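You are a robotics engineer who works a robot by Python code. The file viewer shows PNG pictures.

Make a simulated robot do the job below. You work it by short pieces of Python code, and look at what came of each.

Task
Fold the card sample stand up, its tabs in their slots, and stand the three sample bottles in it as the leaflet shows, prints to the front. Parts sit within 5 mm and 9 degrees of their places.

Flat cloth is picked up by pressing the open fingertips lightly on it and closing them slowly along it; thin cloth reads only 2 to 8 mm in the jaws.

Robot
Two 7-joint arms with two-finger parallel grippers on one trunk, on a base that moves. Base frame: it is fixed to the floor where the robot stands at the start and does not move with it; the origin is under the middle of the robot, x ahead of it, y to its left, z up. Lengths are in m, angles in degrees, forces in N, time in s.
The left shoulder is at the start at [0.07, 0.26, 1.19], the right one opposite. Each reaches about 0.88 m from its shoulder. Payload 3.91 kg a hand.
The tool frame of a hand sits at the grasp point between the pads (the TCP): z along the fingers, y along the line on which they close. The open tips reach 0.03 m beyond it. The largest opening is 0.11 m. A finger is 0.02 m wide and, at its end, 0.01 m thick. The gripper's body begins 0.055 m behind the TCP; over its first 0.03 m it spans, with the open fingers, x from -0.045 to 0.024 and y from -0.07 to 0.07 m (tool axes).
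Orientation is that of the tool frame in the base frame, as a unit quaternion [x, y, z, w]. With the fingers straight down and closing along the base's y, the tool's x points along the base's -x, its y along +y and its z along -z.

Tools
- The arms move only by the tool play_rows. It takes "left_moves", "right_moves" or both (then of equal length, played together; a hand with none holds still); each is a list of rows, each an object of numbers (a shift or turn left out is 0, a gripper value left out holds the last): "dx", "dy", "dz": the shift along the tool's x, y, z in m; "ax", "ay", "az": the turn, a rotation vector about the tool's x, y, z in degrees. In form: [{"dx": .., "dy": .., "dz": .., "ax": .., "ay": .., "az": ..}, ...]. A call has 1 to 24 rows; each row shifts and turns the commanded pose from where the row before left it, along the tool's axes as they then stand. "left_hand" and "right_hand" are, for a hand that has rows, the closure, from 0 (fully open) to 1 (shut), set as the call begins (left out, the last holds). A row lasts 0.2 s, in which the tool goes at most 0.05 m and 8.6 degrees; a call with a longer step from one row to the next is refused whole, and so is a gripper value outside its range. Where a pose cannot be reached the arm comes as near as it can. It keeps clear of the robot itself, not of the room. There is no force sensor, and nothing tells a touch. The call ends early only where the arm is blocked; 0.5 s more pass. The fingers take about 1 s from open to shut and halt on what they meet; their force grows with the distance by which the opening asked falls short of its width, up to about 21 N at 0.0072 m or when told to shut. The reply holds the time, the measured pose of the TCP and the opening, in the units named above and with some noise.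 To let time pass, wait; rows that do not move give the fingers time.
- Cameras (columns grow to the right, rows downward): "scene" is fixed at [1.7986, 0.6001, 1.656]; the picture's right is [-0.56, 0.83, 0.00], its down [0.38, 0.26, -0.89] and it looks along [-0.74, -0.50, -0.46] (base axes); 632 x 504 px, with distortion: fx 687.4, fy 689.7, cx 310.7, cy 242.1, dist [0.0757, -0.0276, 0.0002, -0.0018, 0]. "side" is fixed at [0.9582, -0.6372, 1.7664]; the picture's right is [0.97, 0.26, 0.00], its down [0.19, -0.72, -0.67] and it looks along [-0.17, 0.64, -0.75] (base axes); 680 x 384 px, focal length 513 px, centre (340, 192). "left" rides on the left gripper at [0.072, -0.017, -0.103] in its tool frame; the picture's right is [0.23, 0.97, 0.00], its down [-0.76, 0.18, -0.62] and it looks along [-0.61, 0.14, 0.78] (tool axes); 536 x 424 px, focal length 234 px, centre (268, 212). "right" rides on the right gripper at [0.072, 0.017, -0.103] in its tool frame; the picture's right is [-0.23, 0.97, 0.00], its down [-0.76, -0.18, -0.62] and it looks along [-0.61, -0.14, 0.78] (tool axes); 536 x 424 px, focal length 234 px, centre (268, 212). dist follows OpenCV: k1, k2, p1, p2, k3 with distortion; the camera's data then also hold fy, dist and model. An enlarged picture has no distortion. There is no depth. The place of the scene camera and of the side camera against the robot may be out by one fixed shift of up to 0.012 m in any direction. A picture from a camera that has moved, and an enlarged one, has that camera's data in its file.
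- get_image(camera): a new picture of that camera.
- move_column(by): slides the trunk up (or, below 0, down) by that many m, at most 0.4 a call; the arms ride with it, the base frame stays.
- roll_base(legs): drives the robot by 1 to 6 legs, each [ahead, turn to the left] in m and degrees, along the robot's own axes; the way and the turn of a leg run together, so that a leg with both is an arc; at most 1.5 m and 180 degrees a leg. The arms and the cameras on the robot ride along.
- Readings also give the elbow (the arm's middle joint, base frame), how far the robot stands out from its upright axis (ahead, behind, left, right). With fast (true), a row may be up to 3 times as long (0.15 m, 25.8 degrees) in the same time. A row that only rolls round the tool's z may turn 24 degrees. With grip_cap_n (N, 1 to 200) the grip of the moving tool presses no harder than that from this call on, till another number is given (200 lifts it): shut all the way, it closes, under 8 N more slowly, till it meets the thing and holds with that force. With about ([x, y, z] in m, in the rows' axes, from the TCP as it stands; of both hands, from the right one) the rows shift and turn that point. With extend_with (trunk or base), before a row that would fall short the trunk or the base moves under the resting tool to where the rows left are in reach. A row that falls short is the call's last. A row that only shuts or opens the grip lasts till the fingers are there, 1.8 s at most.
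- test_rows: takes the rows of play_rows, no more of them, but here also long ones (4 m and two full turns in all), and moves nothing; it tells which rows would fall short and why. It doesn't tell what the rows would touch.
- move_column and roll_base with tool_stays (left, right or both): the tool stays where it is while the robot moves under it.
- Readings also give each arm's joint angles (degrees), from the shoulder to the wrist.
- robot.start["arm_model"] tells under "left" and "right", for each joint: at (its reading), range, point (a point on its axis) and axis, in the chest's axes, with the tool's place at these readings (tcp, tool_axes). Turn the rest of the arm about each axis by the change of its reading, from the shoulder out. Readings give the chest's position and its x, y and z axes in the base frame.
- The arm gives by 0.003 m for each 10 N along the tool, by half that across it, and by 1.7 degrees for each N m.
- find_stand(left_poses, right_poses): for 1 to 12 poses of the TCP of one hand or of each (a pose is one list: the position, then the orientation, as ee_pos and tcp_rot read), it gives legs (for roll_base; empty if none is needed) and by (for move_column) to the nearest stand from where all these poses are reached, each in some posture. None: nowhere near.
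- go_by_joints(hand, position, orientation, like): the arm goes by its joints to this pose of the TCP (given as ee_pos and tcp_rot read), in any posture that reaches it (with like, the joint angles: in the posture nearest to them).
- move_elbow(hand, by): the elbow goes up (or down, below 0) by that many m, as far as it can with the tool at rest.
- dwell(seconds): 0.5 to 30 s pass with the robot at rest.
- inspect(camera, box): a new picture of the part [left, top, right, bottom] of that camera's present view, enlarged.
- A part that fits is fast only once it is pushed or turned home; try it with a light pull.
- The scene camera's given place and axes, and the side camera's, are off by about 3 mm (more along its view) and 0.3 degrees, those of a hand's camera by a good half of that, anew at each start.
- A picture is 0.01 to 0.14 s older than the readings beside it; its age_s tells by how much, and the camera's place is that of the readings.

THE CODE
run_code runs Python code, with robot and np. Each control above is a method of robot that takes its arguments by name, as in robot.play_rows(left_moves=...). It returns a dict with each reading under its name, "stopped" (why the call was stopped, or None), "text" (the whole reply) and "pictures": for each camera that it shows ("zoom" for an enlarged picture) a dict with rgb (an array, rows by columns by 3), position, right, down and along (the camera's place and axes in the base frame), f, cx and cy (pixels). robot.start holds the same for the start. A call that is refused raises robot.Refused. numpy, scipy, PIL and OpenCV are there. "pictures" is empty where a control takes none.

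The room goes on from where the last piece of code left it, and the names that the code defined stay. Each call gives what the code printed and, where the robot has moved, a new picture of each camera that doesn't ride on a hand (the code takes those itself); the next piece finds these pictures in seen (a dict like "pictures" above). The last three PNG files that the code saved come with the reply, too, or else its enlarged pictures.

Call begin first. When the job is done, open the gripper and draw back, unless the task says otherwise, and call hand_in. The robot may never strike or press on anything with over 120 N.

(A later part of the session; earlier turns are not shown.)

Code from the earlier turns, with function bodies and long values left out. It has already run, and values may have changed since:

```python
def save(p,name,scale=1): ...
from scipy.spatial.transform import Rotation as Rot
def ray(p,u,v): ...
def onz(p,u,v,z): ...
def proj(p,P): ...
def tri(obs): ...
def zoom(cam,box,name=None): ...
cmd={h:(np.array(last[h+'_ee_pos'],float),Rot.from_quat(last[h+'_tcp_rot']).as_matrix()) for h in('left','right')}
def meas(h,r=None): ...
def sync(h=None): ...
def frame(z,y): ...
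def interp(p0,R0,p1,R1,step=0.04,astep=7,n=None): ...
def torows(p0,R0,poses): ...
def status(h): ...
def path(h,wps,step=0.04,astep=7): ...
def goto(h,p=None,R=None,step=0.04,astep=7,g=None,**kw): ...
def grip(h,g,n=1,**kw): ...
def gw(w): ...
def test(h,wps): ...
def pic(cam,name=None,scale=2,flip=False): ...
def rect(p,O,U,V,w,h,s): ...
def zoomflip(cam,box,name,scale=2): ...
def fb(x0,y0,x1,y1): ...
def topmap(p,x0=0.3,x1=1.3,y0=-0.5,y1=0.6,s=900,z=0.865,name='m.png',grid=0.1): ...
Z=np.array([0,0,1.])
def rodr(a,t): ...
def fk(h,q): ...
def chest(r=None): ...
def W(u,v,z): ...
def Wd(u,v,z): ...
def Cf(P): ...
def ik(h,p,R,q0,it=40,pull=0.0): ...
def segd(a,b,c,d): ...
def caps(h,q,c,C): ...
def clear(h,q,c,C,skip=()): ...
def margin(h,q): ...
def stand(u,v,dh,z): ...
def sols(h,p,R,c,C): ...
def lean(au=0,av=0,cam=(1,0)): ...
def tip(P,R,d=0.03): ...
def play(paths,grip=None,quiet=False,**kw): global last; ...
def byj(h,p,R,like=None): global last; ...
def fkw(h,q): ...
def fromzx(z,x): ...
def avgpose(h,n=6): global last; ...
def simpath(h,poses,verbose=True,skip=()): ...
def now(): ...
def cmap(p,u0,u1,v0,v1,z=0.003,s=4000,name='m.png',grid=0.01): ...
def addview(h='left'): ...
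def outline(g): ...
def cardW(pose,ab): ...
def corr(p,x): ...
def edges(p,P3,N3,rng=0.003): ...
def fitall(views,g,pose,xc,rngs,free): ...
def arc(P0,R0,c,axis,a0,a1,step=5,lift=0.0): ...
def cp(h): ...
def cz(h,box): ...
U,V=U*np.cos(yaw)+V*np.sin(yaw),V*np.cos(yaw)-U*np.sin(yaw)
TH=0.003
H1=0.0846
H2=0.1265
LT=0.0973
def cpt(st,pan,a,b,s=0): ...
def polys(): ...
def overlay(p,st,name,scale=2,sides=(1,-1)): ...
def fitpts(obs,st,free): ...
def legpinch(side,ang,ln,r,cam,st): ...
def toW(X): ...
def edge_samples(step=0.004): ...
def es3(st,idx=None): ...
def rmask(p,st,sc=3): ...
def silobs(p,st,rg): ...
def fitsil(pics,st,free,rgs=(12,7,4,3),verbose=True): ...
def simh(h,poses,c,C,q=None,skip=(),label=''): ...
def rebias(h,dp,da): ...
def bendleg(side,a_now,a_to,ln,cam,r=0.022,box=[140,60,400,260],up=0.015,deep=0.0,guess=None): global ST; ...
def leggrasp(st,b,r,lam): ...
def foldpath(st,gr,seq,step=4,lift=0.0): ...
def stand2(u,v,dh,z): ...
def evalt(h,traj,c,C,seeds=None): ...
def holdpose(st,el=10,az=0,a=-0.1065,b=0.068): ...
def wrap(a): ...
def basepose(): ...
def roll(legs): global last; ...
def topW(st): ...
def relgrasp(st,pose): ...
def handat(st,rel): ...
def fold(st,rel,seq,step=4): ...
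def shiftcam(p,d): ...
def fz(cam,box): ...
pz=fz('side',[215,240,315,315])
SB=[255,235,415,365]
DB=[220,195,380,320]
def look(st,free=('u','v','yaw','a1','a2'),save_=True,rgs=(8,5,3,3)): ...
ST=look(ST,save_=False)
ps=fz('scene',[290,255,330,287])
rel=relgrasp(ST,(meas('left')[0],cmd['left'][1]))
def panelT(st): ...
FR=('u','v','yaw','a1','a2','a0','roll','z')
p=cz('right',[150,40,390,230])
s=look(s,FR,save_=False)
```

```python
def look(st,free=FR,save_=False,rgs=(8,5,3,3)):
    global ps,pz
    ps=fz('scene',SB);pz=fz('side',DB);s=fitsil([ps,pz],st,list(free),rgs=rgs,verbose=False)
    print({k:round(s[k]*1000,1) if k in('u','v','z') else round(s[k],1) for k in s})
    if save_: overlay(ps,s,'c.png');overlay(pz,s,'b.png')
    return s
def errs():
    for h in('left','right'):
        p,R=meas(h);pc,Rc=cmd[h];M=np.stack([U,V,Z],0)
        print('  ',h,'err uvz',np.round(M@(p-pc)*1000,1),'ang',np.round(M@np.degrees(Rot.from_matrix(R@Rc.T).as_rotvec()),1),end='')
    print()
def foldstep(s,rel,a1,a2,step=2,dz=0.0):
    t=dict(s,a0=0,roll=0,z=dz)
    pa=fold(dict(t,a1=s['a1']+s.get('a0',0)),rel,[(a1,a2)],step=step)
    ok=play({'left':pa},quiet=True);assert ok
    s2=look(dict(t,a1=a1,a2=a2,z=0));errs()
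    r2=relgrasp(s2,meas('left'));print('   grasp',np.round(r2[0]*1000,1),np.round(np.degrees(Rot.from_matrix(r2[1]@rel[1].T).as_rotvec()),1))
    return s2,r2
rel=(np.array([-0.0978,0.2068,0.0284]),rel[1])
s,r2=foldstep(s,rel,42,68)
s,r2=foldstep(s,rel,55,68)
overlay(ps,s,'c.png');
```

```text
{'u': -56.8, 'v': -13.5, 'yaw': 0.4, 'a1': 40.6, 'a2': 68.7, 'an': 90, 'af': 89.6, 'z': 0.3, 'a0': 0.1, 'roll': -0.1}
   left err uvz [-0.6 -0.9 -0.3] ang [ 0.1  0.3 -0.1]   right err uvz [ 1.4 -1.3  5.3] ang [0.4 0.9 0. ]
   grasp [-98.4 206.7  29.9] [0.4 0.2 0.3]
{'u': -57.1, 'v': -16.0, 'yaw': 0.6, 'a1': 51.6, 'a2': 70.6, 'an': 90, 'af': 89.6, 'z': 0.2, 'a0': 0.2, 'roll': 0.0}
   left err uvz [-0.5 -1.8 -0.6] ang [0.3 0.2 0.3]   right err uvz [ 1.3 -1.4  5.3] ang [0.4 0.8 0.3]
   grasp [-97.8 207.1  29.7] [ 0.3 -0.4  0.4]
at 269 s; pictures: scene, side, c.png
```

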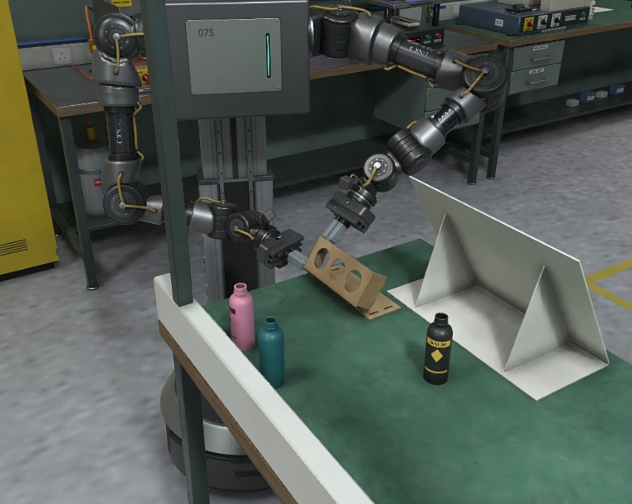

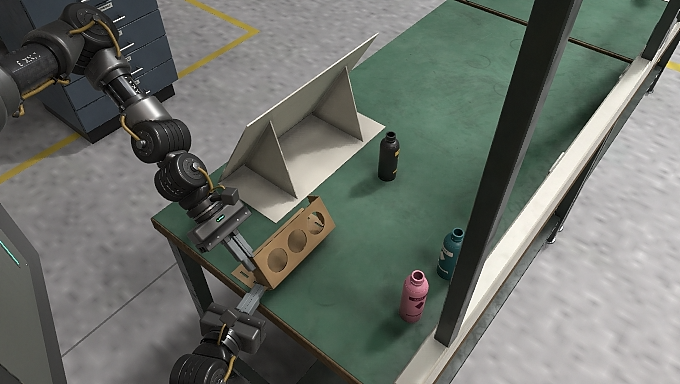

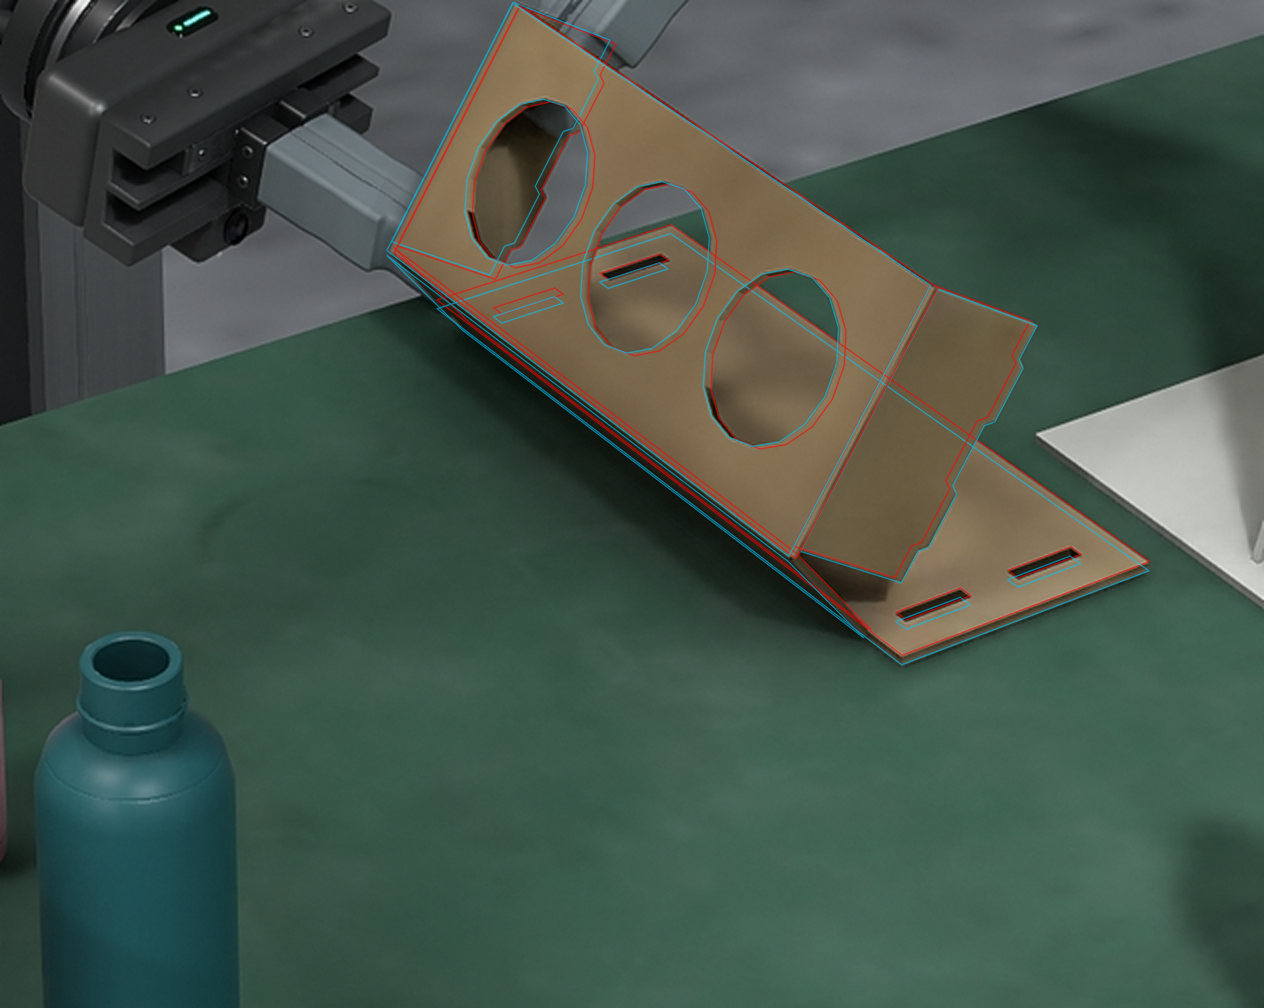

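```python
last=robot.dwell(seconds=3)
s=look(s);errs()
p=cz('right',[150,40,390,230]);save(p,'a.png',2)
zz=zoom('side',[235,262,285,305],'b.png')
pm,Rm=meas('right');print(Cf(pm+Rm@np.array([-0.01,0.01,0.03]))-[s['u'],s['v'],0],Cf(pm+Rm@np.array([-0.01,-0.01,0.03]))-[s['u'],s['v'],0])
```

```text
{'u': -57.2, 'v': -16.4, 'yaw': 0.6, 'a1': 51.7, 'a2': 70.7, 'an': 90, 'af': 89.6, 'z': 0.3, 'a0': 0.3, 'roll': -0.0}
   left err uvz [-0.9 -1.2 -0.8] ang [0.3 0.2 0. ]   right err uvz [ 1.3 -1.6  5.3] ang [0.4 0.8 0.3]
[-0.1031  0.0836  0.0027] [-0.109   0.0645  0.0028]
at 272 s; pictures: scene, side, a.png, b.png
```

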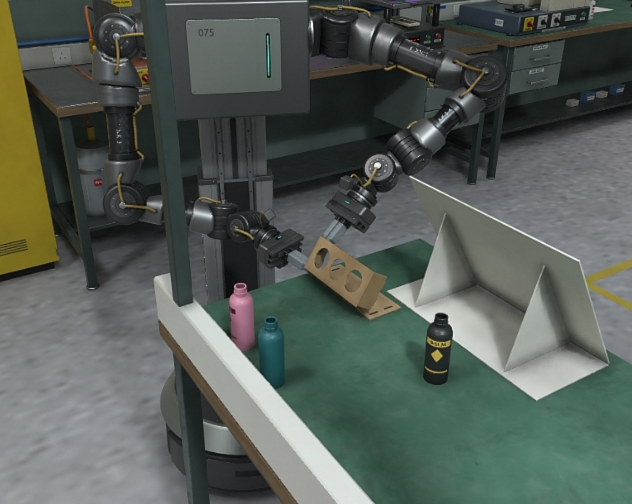

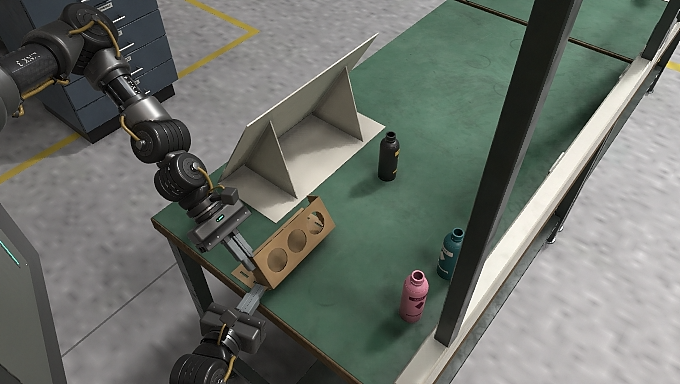

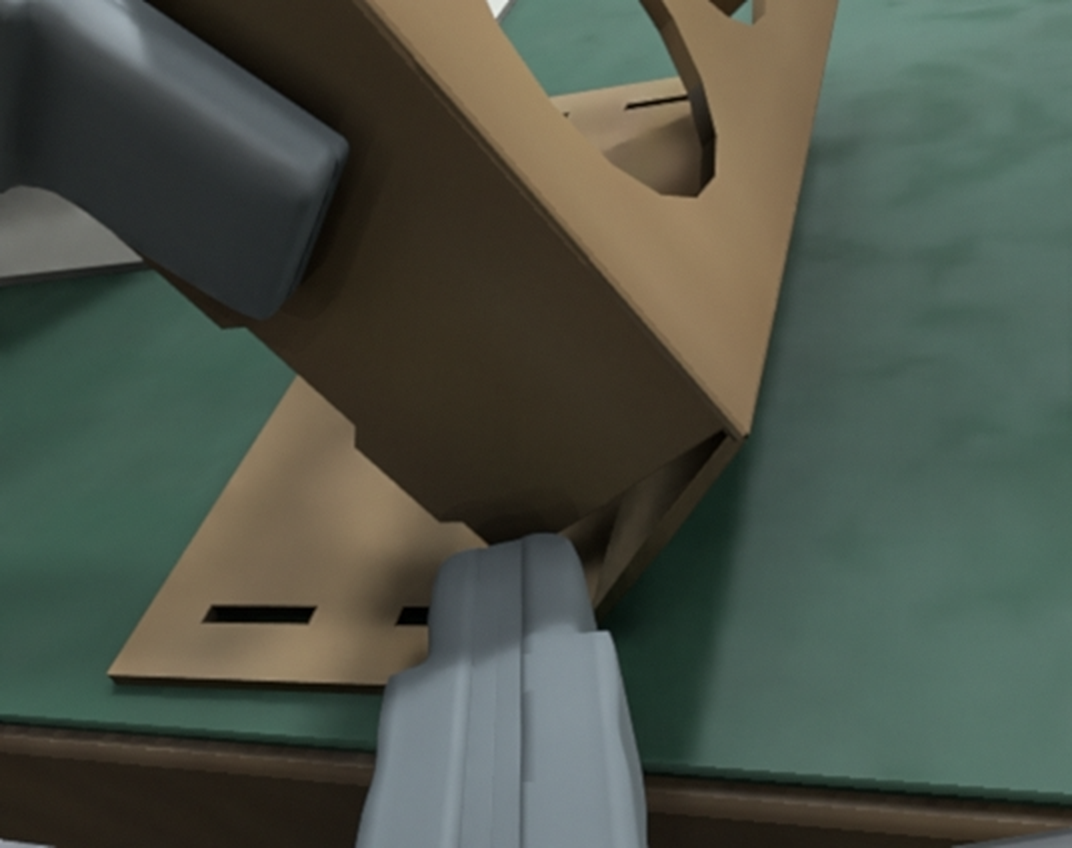

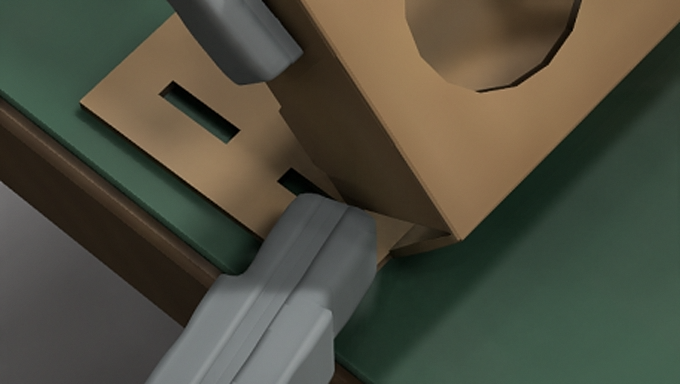

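```python
rel=(np.array([-0.0978,0.2072,0.0296]),rel[1])
s,r2=foldstep(s,rel,54,84,dz=0.0005)
s,r2=foldstep(s,rel,63,85,dz=0.0005)
P,R=handat(dict(s,a1=71,a2=84,a0=0,z=0),rel);print('box z',Cf(P+R@np.array([-0.045,0,-0.055]))[2])
overlay(ps,s,'c.png');now()
p=cz('right',[150,40,390,230]);save(p,'a.png',2)
```

```text
{'u': -57.6, 'v': -16.2, 'yaw': 0.4, 'a1': 55.8, 'a2': 82.1, 'an': 90, 'af': 89.6, 'z': 1.0, 'a0': 0.4, 'roll': -0.2}
   left err uvz [-0.4 -0.6  1.3] ang [-0.2  0.1 -0. ]   right err uvz [ 1.1 -1.4  5.3] ang [0.3 0.8 0.2]
   grasp [-98.1 206.7  29.5] [-0.1  0.3  0.1]
{'u': -58.0, 'v': -16.7, 'yaw': 0.3, 'a1': 62.6, 'a2': 84.9, 'an': 90, 'af': 89.6, 'z': 1.4, 'a0': 0.4, 'roll': -0.0}
   left err uvz [-1.7  0.1  0.2] ang [-0.3  0.1 -0.1]   right err uvz [ 0.9 -1.6  5.3] ang [0.3 0.8 0.2]
   grasp [-99.2 206.3  30.7] [ 0.3  0.2 -0.2]
box z 0.013630123911914649
left clear (np.float64(0.08040317190942267), 'body-lectside') elbow [-0.1648 -0.4081  0.3204]
right clear (np.float64(0.24941690498699606), 'body-pink') elbow [-0.565   0.3385  0.1017]
at 275 s; pictures: scene, side, c.png, a.png
```

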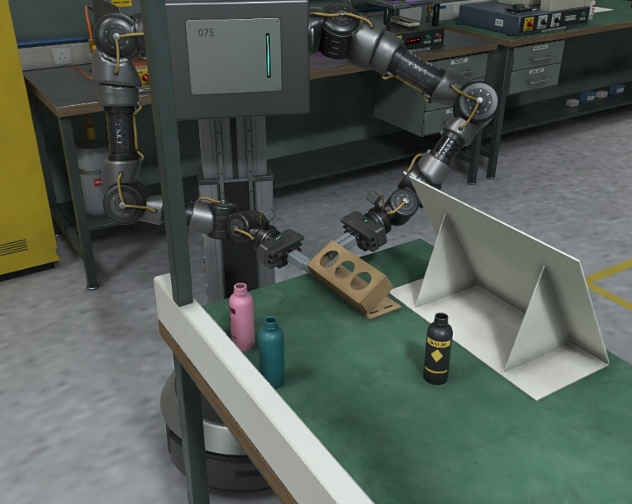

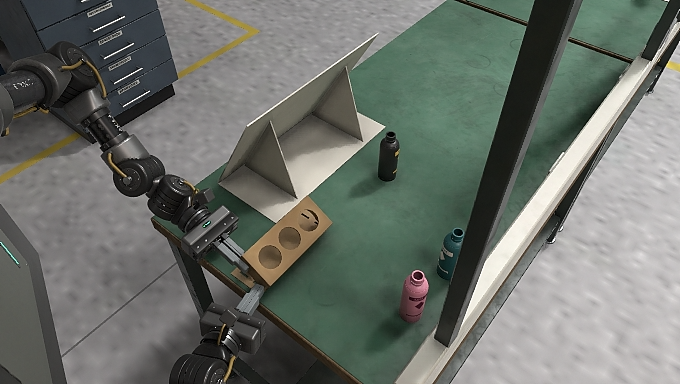

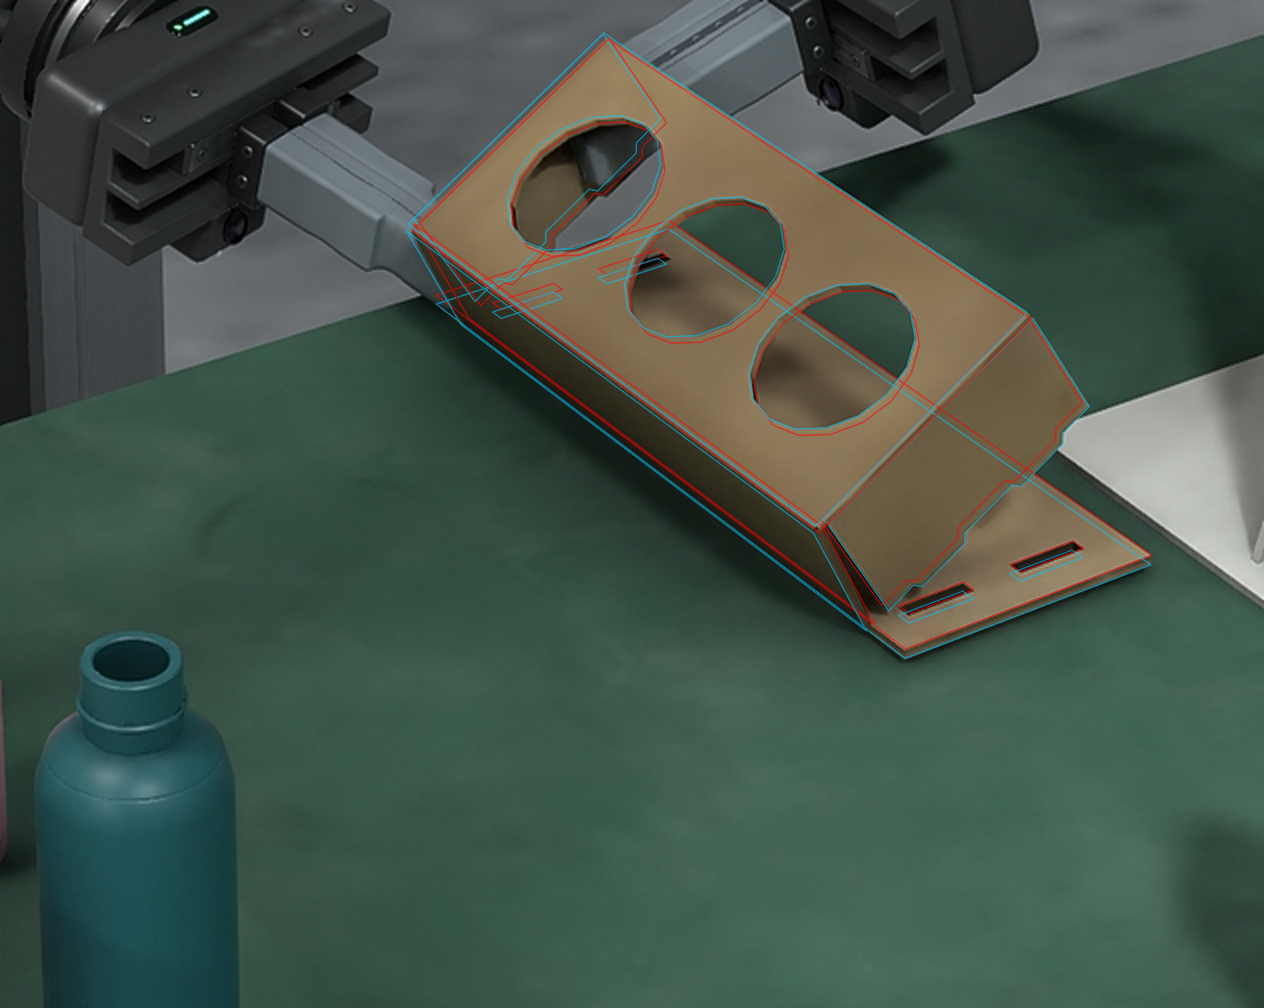

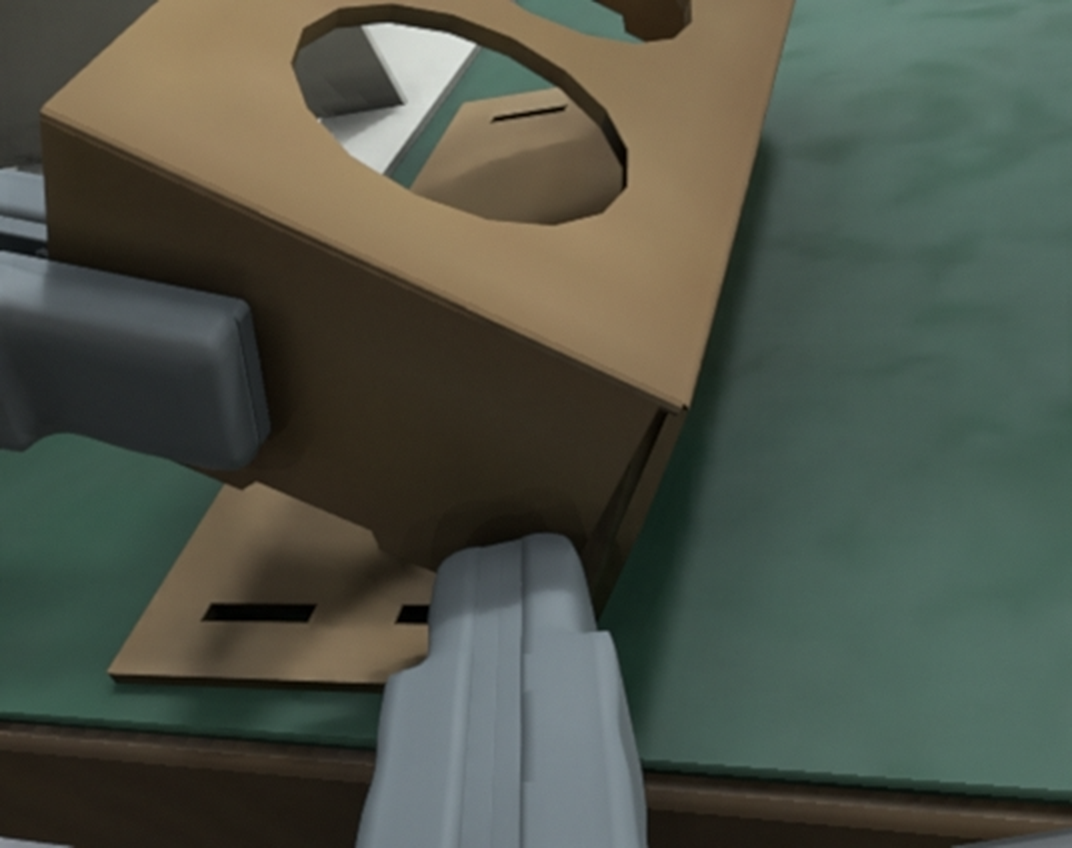

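```python
rel=(np.array([-0.0982,0.2066,0.030]),rel[1])
s,r2=foldstep(s,rel,75,81,dz=0.0005)
print('box z',Cf(meas('left')[0]+meas('left')[1]@np.array([-0.045,0,-0.055]))[2]);now()
overlay(ps,s,'b.png')
s,r2=foldstep(s,rel,58,72,dz=0.0005,step=3)
s,r2=foldstep(s,rel,44,59,dz=0.0,step=3)
grip('left',gw(0.03),n=4)
s=look(s);errs()
P,R=cmd['left'];goto('left',P-0.045*R[:,2],step=0.015)
s=look(s,save_=False);overlay(ps,s,'c.png');
```

```text
{'u': -58.3, 'v': -17.9, 'yaw': 0.1, 'a1': 73.1, 'a2': 82.6, 'an': 90, 'af': 89.6, 'z': 0.9, 'a0': 0.2, 'roll': 0.2}
   left err uvz [-1.3  0.5  1.6] ang [-0.3 -0.1  0.4]   right err uvz [ 1.  -1.4  5.3] ang [0.4 0.8 0.1]
   grasp [-99.1 206.9  29. ] [ 0.5 -0.4  0. ]
box z 0.013005613090535162
left clear (np.float64(0.08250361944601384), 'body-lectside') elbow [-0.1755 -0.402   0.296 ]
right clear (np.float64(0.24956350619688786), 'body-pink') elbow [-0.5659  0.3431  0.1035]
{'u': -59.0, 'v': -18.7, 'yaw': -0.2, 'a1': 58.5, 'a2': 71.5, 'an': 90, 'af': 89.6, 'z': 0.8, 'a0': 0.6, 'roll': -0.1}
   left err uvz [-0.7 -0.2  1.4] ang [0.1 0.  0.3]   right err uvz [ 1.1 -1.4  5.3] ang [0.4 0.8 0.1]
   grasp [-98.4 206.2  28.6] [-0.8  0.1  0.1]
{'u': -58.2, 'v': -17.8, 'yaw': 0.7, 'a1': 45.6, 'a2': 58.6, 'an': 90, 'af': 89.6, 'z': 0.2, 'a0': 0.2, 'roll': 0.2}
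   left err uvz [-1.6 -1.7  1.2] ang [-0.1  0.2 -0.1]   right err uvz [ 1.4 -1.6  5.3] ang [ 0.3  0.8 -0. ]
   grasp [-99.4 207.1  28.3] [-1.2 -0.7  0.2]
left t 283.0 pos [ 0.646  -0.1485  0.9519] err mm [-1.8 -1.4 -0.3] ang [ 0.1 -0.2 -0.1] w 0.0304 q [88.6, 38.1, -122.4, 124.3, -32.4, -23.7, -86.3]
{'u': -58.2, 'v': -17.6, 'yaw': 0.7, 'a1': 45.3, 'a2': 59.0, 'an': 90, 'af': 89.6, 'z': 0.3, 'a0': 0.1, 'roll': -0.1}
   left err uvz [-2.  -1.1 -0.3] ang [-0.1  0.2 -0.1]   right err uvz [ 1.1 -1.5  5.3] ang [0.4 0.8 0.1]
left t 284.2 pos [ 0.6263 -0.1389  0.9929] err mm [-1.9  0.3  1. ] ang [ 0.1 -0.2 -0. ] w 0.0304 q [94.3, 42.4, -121.6, 129.9, -36.3, -21.3, -83.1]
{'u': -58.3, 'v': -17.5, 'yaw': 0.7, 'a1': 45.3, 'a2': 59.0, 'an': 90, 'af': 89.6, 'z': 0.5, 'a0': 0.1, 'roll': -0.1}
at 284 s; pictures: scene, side, b.png, c.png
```

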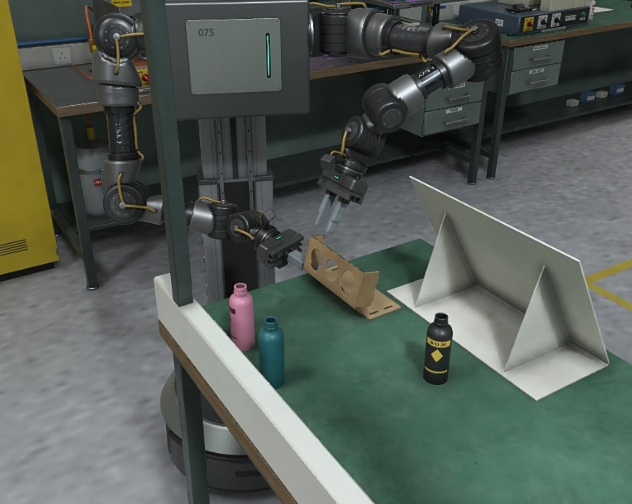

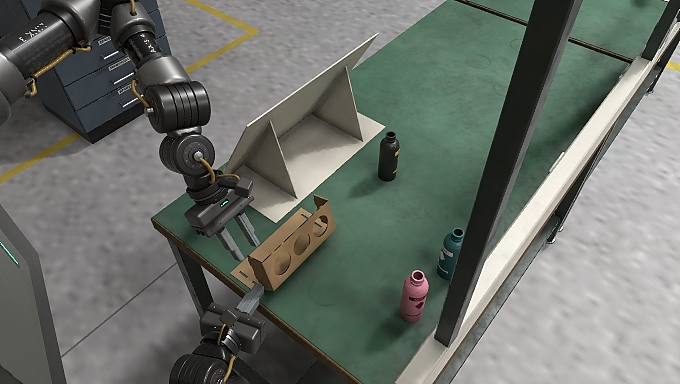

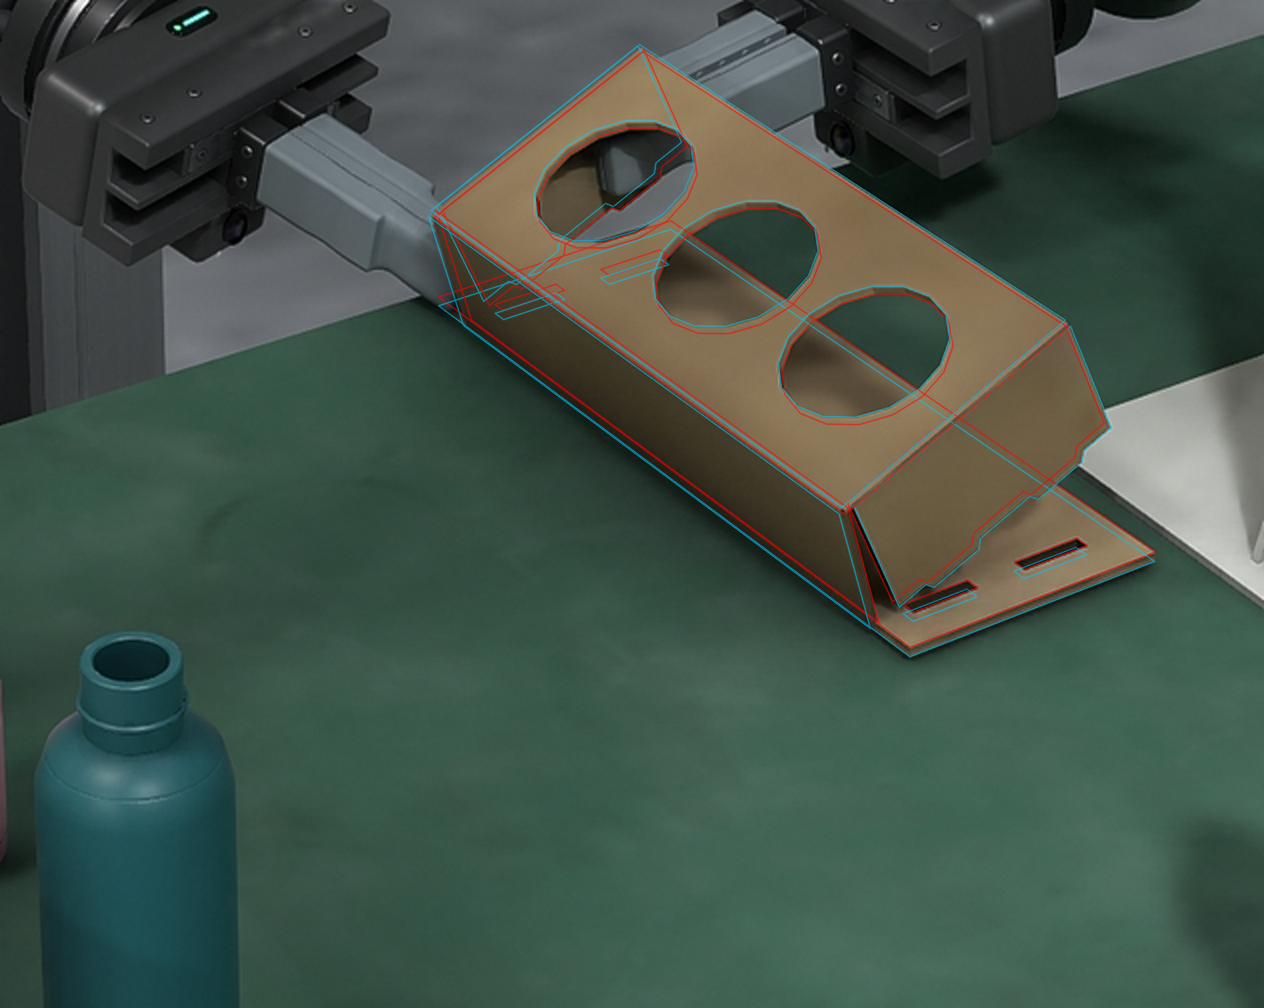

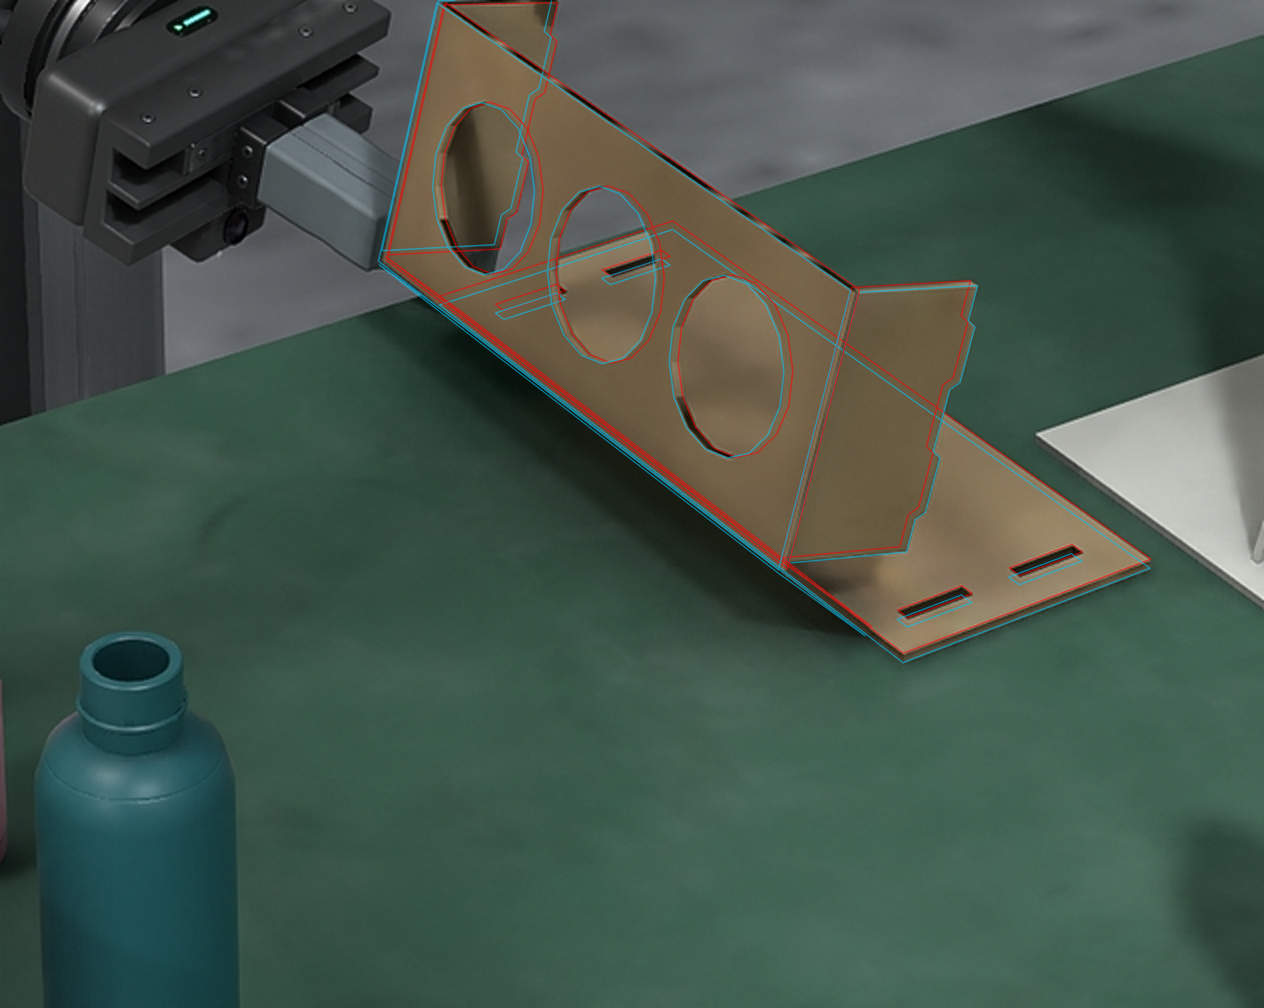

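```python
ST=dict(s,z=0,a0=0,roll=0)
P,R=cmd['right'];goto('right',P+0.011*Z,step=0.004)
ST=dict(look(ST),z=0,a0=0,roll=0)
Ph,Rh=holdpose(ST,13,17,a=-0.1085,b=0.068)
goto('right',Ph+0.004*Z,Rh,step=0.006)
pm,Rm=meas('right');print(Cf(pm+Rm@np.array([0.01,0.01,0.03]))-[ST['u'],ST['v'],0])
goto('right',Ph-0.005*Z,Rh,step=0.003)
ST=dict(look(ST),z=0,a0=0,roll=0)
pm,Rm=meas('right');T=panelT(ST)['base'];print('upper corner in base frame',(np.linalg.inv(T)@np.r_[Cf(pm+Rm@np.array([0.01,0.01,0.03])),1])[:3])
gr3=(0.059,0.0275,64)
P1,R1=leggrasp(ST,*gr3)
pa=path('left',[(P1-0.045*R1[:,2],R1)],astep=6,step=0.02)
pf=foldpath(ST,gr3,[(60,88),(90,90)]);simpath('left',pa+[(P1,R1)]+pf)
assert play({'left':pa})
p=cz('left',[150,40,390,230]);s=fitsil([p],ST,['u','v','z']);overlay(p,s,'a.png')
```

```text
right t 285.0 pos [ 0.6517 -0.1847  0.875 ] err mm [-0.1  0.3  0.2] ang [-0.   0.1  0.3] w 0.0 q [14.1, 8.3, -82.8, 92.9, 38.1, -20.1, -165.6]
{'u': -58.2, 'v': -17.6, 'yaw': 0.7, 'a1': 45.2, 'a2': 59.0, 'an': 90, 'af': 89.6, 'z': 0.8, 'a0': 0.2, 'roll': -0.3}
right t 285.8 pos [ 0.6408 -0.1827  0.8736] err mm [ 0.   1.  -0.2] ang [-0.1  0.   0.2] w 0.0 q [13.2, 6.7, -83.2, 91.8, 39.5, -19.8, -166.8]
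[-0.1014  0.0744  0.0262]
right t 286.7 pos [ 0.6404 -0.1827  0.8689] err mm [-0.4  1.   4.1] ang [0.7 0.1 0.2] w 0.0 q [13.1, 6.5, -83.2, 90.1, 39.4, -18.1, -166.0]
{'u': -56.7, 'v': -19.2, 'yaw': 1.5, 'a1': 45.4, 'a2': 58.9, 'an': 90, 'af': 89.6, 'z': 0.2, 'a0': 0.1, 'roll': -0.0}
upper corner in base frame [-0.101   0.0783  0.0204]
sim left ok True margin 14 clear (np.float64(0.064), 'wrist-lecttop', 16) qend [  43.   60.  -99.  107.    5.   10. -136.]
left t 288.7 pos [ 0.6614 -0.153   1.006 ] err mm [-2.5 -0.1  0.6] ang [ 0.1 -0.1 -0.1] w 0.0304 q [105.0, 5.9, -124.6, 111.0, -64.2, 9.1, -58.3]
{'u': -0.0557, 'v': -0.0211, 'yaw': 1.5, 'a1': 45.4, 'a2': 58.9, 'an': 90, 'af': 89.6, 'z': 0.0003, 'a0': 0, 'roll': 0} n [{'base': 43, 'back': 17, 'top': 17, 'near': 7, 'far': 0}] med 0.15
at 289 s; pictures: scene, side, a.png
```

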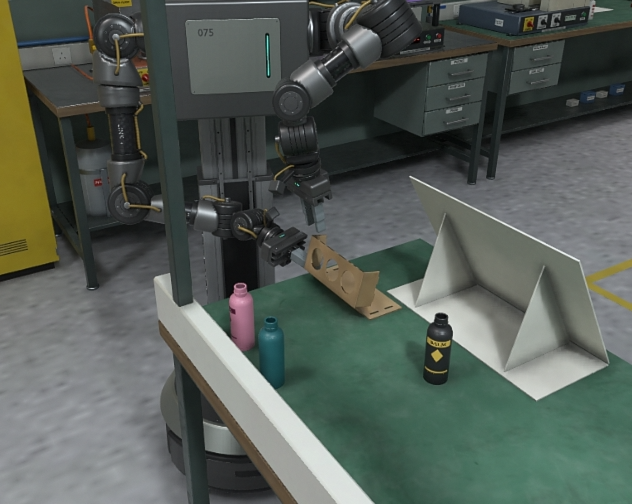

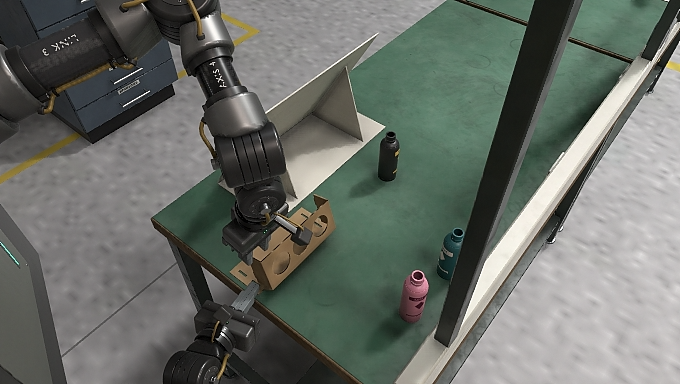

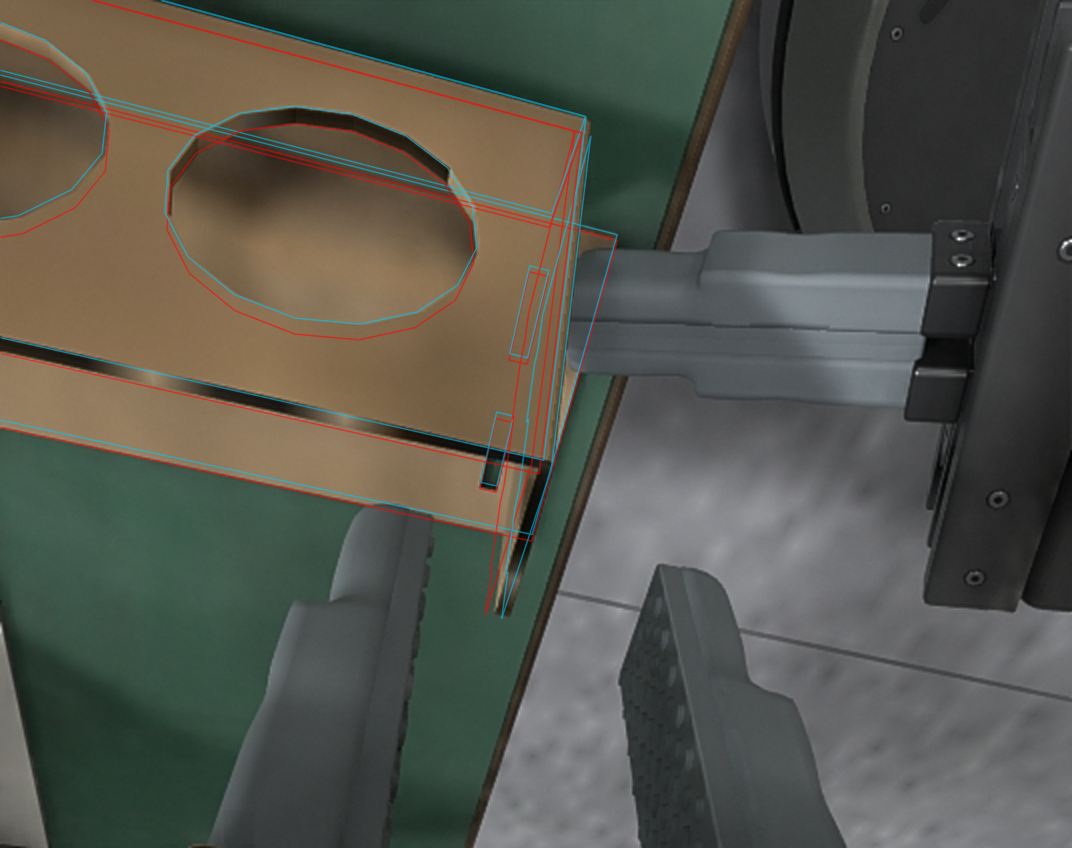

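```python
rebias('left',(-1.8,-0.3,0.3),(0.05,-0.15,-0.05))
P1,R1=leggrasp(ST,*gr3)
goto('left',P1,R1,step=0.008)
p=cz('left',[150,40,390,230]);s=fitsil([p],ST,['u','v','z']);overlay(p,s,'a.png')
s=look(ST);print('in top frame',relgrasp(s,meas('left'))[0],'wanted',relgrasp(ST,(P1,R1))[0])
p=cz('right',[130,0,400,215]);save(p,'b.png',2)
```

```text
left t 290.4 pos [ 0.6555 -0.1506  0.9602] err mm [-0.  -1.4 -1.2] ang [ 0.2 -0.1 -0.1] w 0.0304 q [99.5, 5.9, -127.4, 108.3, -62.7, 4.1, -60.2]
{'u': -0.0585, 'v': -0.0198, 'yaw': 1.5, 'a1': 45.4, 'a2': 58.9, 'an': 90, 'af': 89.6, 'z': -0.0004, 'a0': 0, 'roll': 0} n [{'base': 1, 'back': 20, 'top': 30, 'near': 6, 'far': 0}] med 0.22
{'u': -56.8, 'v': -19.2, 'yaw': 1.5, 'a1': 45.4, 'a2': 58.9, 'an': 90, 'af': 89.6, 'z': 0.3, 'a0': 0.1, 'roll': -0.0}
in top frame [-0.0986  0.2107  0.0141] wanted [-0.0973  0.2125  0.0143]
at 290 s; pictures: scene, side, a.png, b.png
```

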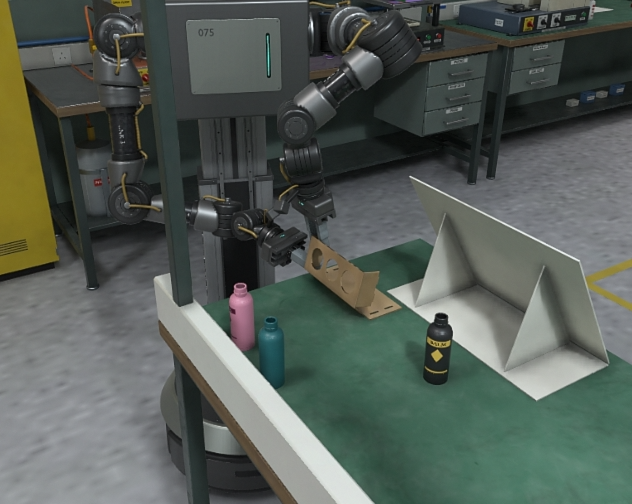

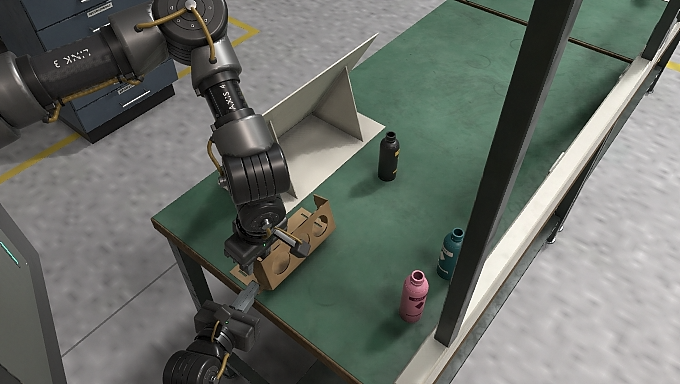

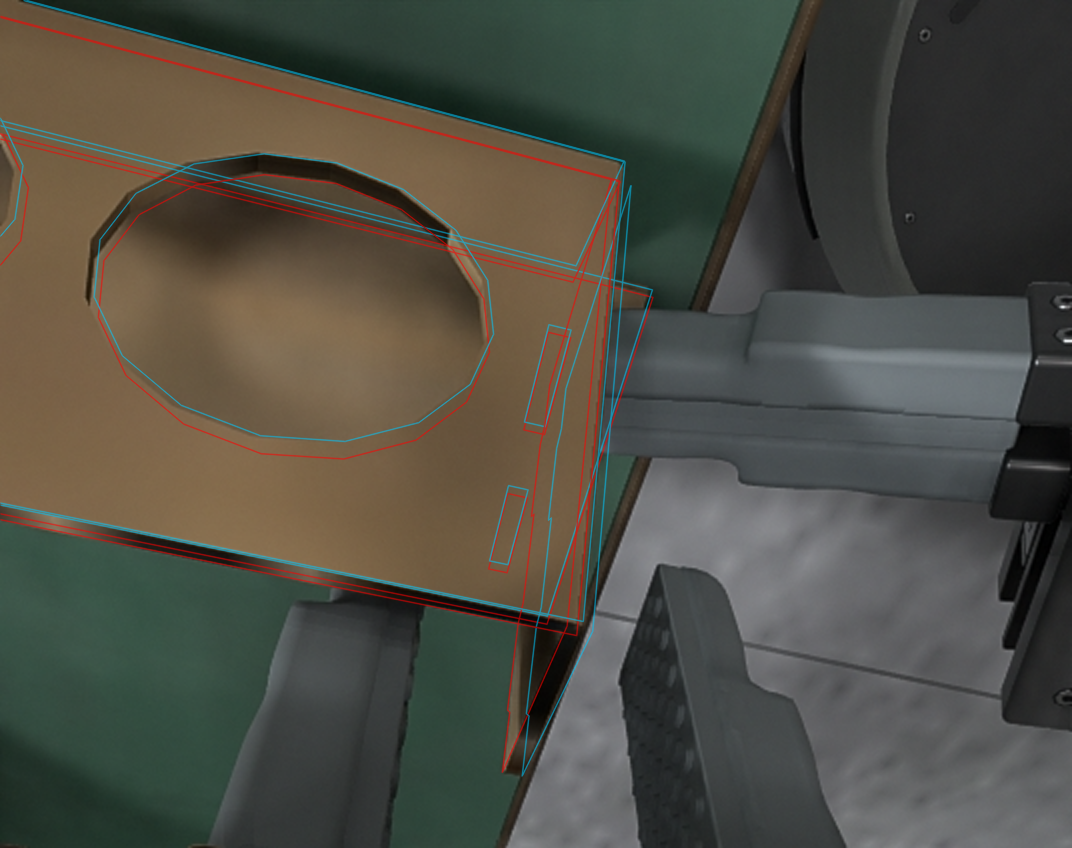

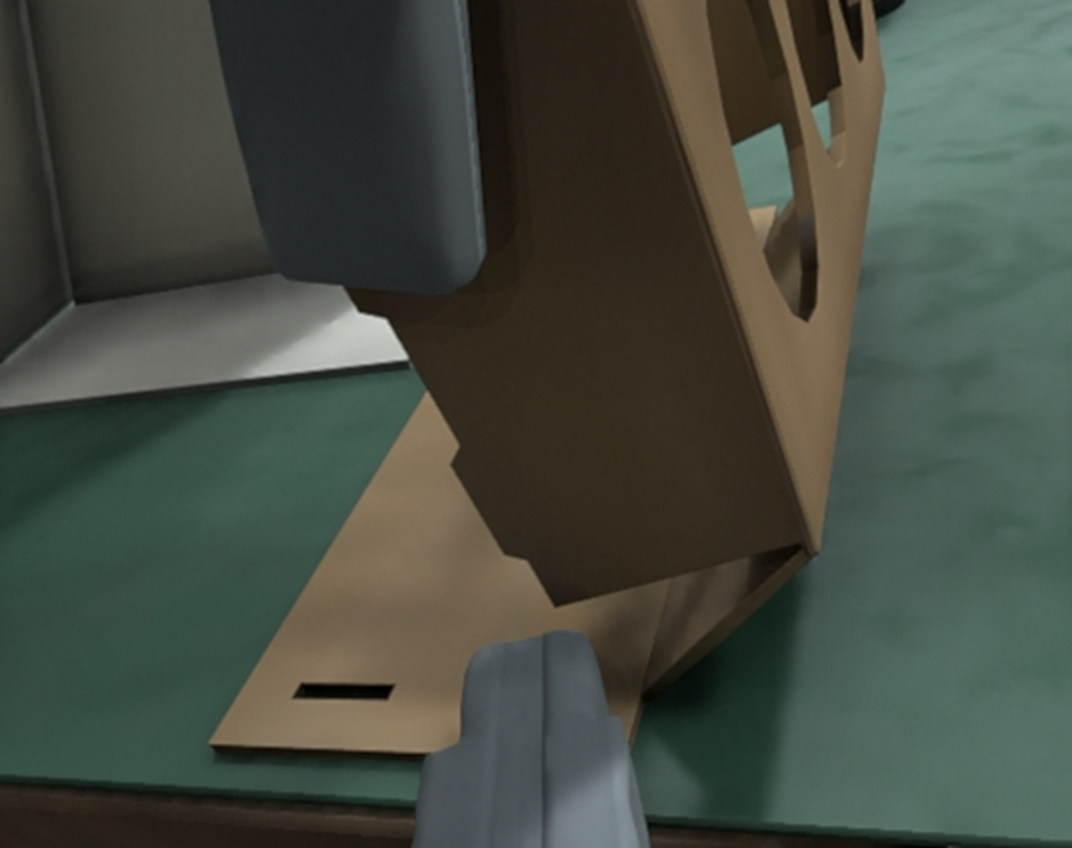

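```python
grip('left',1.0,n=3)
s=look(s);r=relgrasp(s,meas('left'));print(r[0],np.degrees(Rot.from_matrix(r[1]@relgrasp(ST,(P1,R1))[1].T).as_rotvec()))
rel=(np.array([-0.0978,(r[0][1]+0.2107)/2,(r[0][2]+0.0141)/2]),relgrasp(ST,(P1,R1))[1])
s,r2=foldstep(s,rel,52,76,dz=0.0003,step=2.5)
s,r2=foldstep(s,rel,62,87,dz=0.0003,step=2.5)
s,r2=foldstep(s,rel,72,88,dz=0.0003,step=2)
overlay(ps,s,'c.png');now()
p=cz('right',[150,40,390,230]);save(p,'a.png',2)
```

```text
left t 291.5 pos [ 0.6555 -0.1509  0.9603] err mm [-0.  -1.7 -1.1] ang [-0.1  0.3 -0.1] w 0.002 q [99.5, 5.8, -127.4, 108.0, -62.8, 4.7, -60.4]
{'u': -56.5, 'v': -19.2, 'yaw': 1.5, 'a1': 45.2, 'a2': 59.0, 'an': 90, 'af': 89.6, 'z': 0.2, 'a0': 0.2, 'roll': -0.2}
[-0.0994  0.2108  0.014 ] [-0.3451  0.1686 -0.0448]
{'u': -56.4, 'v': -18.7, 'yaw': 1.6, 'a1': 51.8, 'a2': 76.3, 'an': 90, 'af': 89.6, 'z': 0.2, 'a0': 0.2, 'roll': -0.0}
   left err uvz [-1.  -1.2 -0.3] ang [ 0.1  0.3 -0.1]   right err uvz [ 0.6 -0.9  4. ] ang [0.4 0.7 0.2]
   grasp [-98.9 211.4  15.1] [-0.3  0.1  0.3]
{'u': -56.8, 'v': -18.2, 'yaw': 1.5, 'a1': 59.3, 'a2': 89.5, 'an': 90, 'af': 89.6, 'z': 1.3, 'a0': 0.6, 'roll': -0.6}
   left err uvz [-1.1  0.2 -1.2] ang [-0.2  0.1 -0.2]   right err uvz [ 0.5 -0.7  4. ] ang [0.3 0.8 0.3]
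   grasp [-99.2 211.2  16.3] [-0.3  0.8  0.1]
{'u': -56.2, 'v': -18.2, 'yaw': 1.8, 'a1': 68.6, 'a2': 91.1, 'an': 90, 'af': 89.6, 'z': 0.4, 'a0': 0.4, 'roll': -0.2}
   left err uvz [-0.9 -1.4  0.8] ang [ 0.3 -0.4 -0.4]   right err uvz [ 0.6 -0.7  4. ] ang [0.3 0.8 0.3]
   grasp [-99.5 213.7  13.9] [-0.5 -0.1 -0.1]
left clear (np.float64(0.07184207863453473), 'body-lectside') elbow [-0.1235 -0.3853  0.3816]
right clear (np.float64(0.2577076685211344), 'body-pink') elbow [-0.5657  0.3305  0.1   ]
at 298 s; pictures: scene, side, c.png, a.png
```

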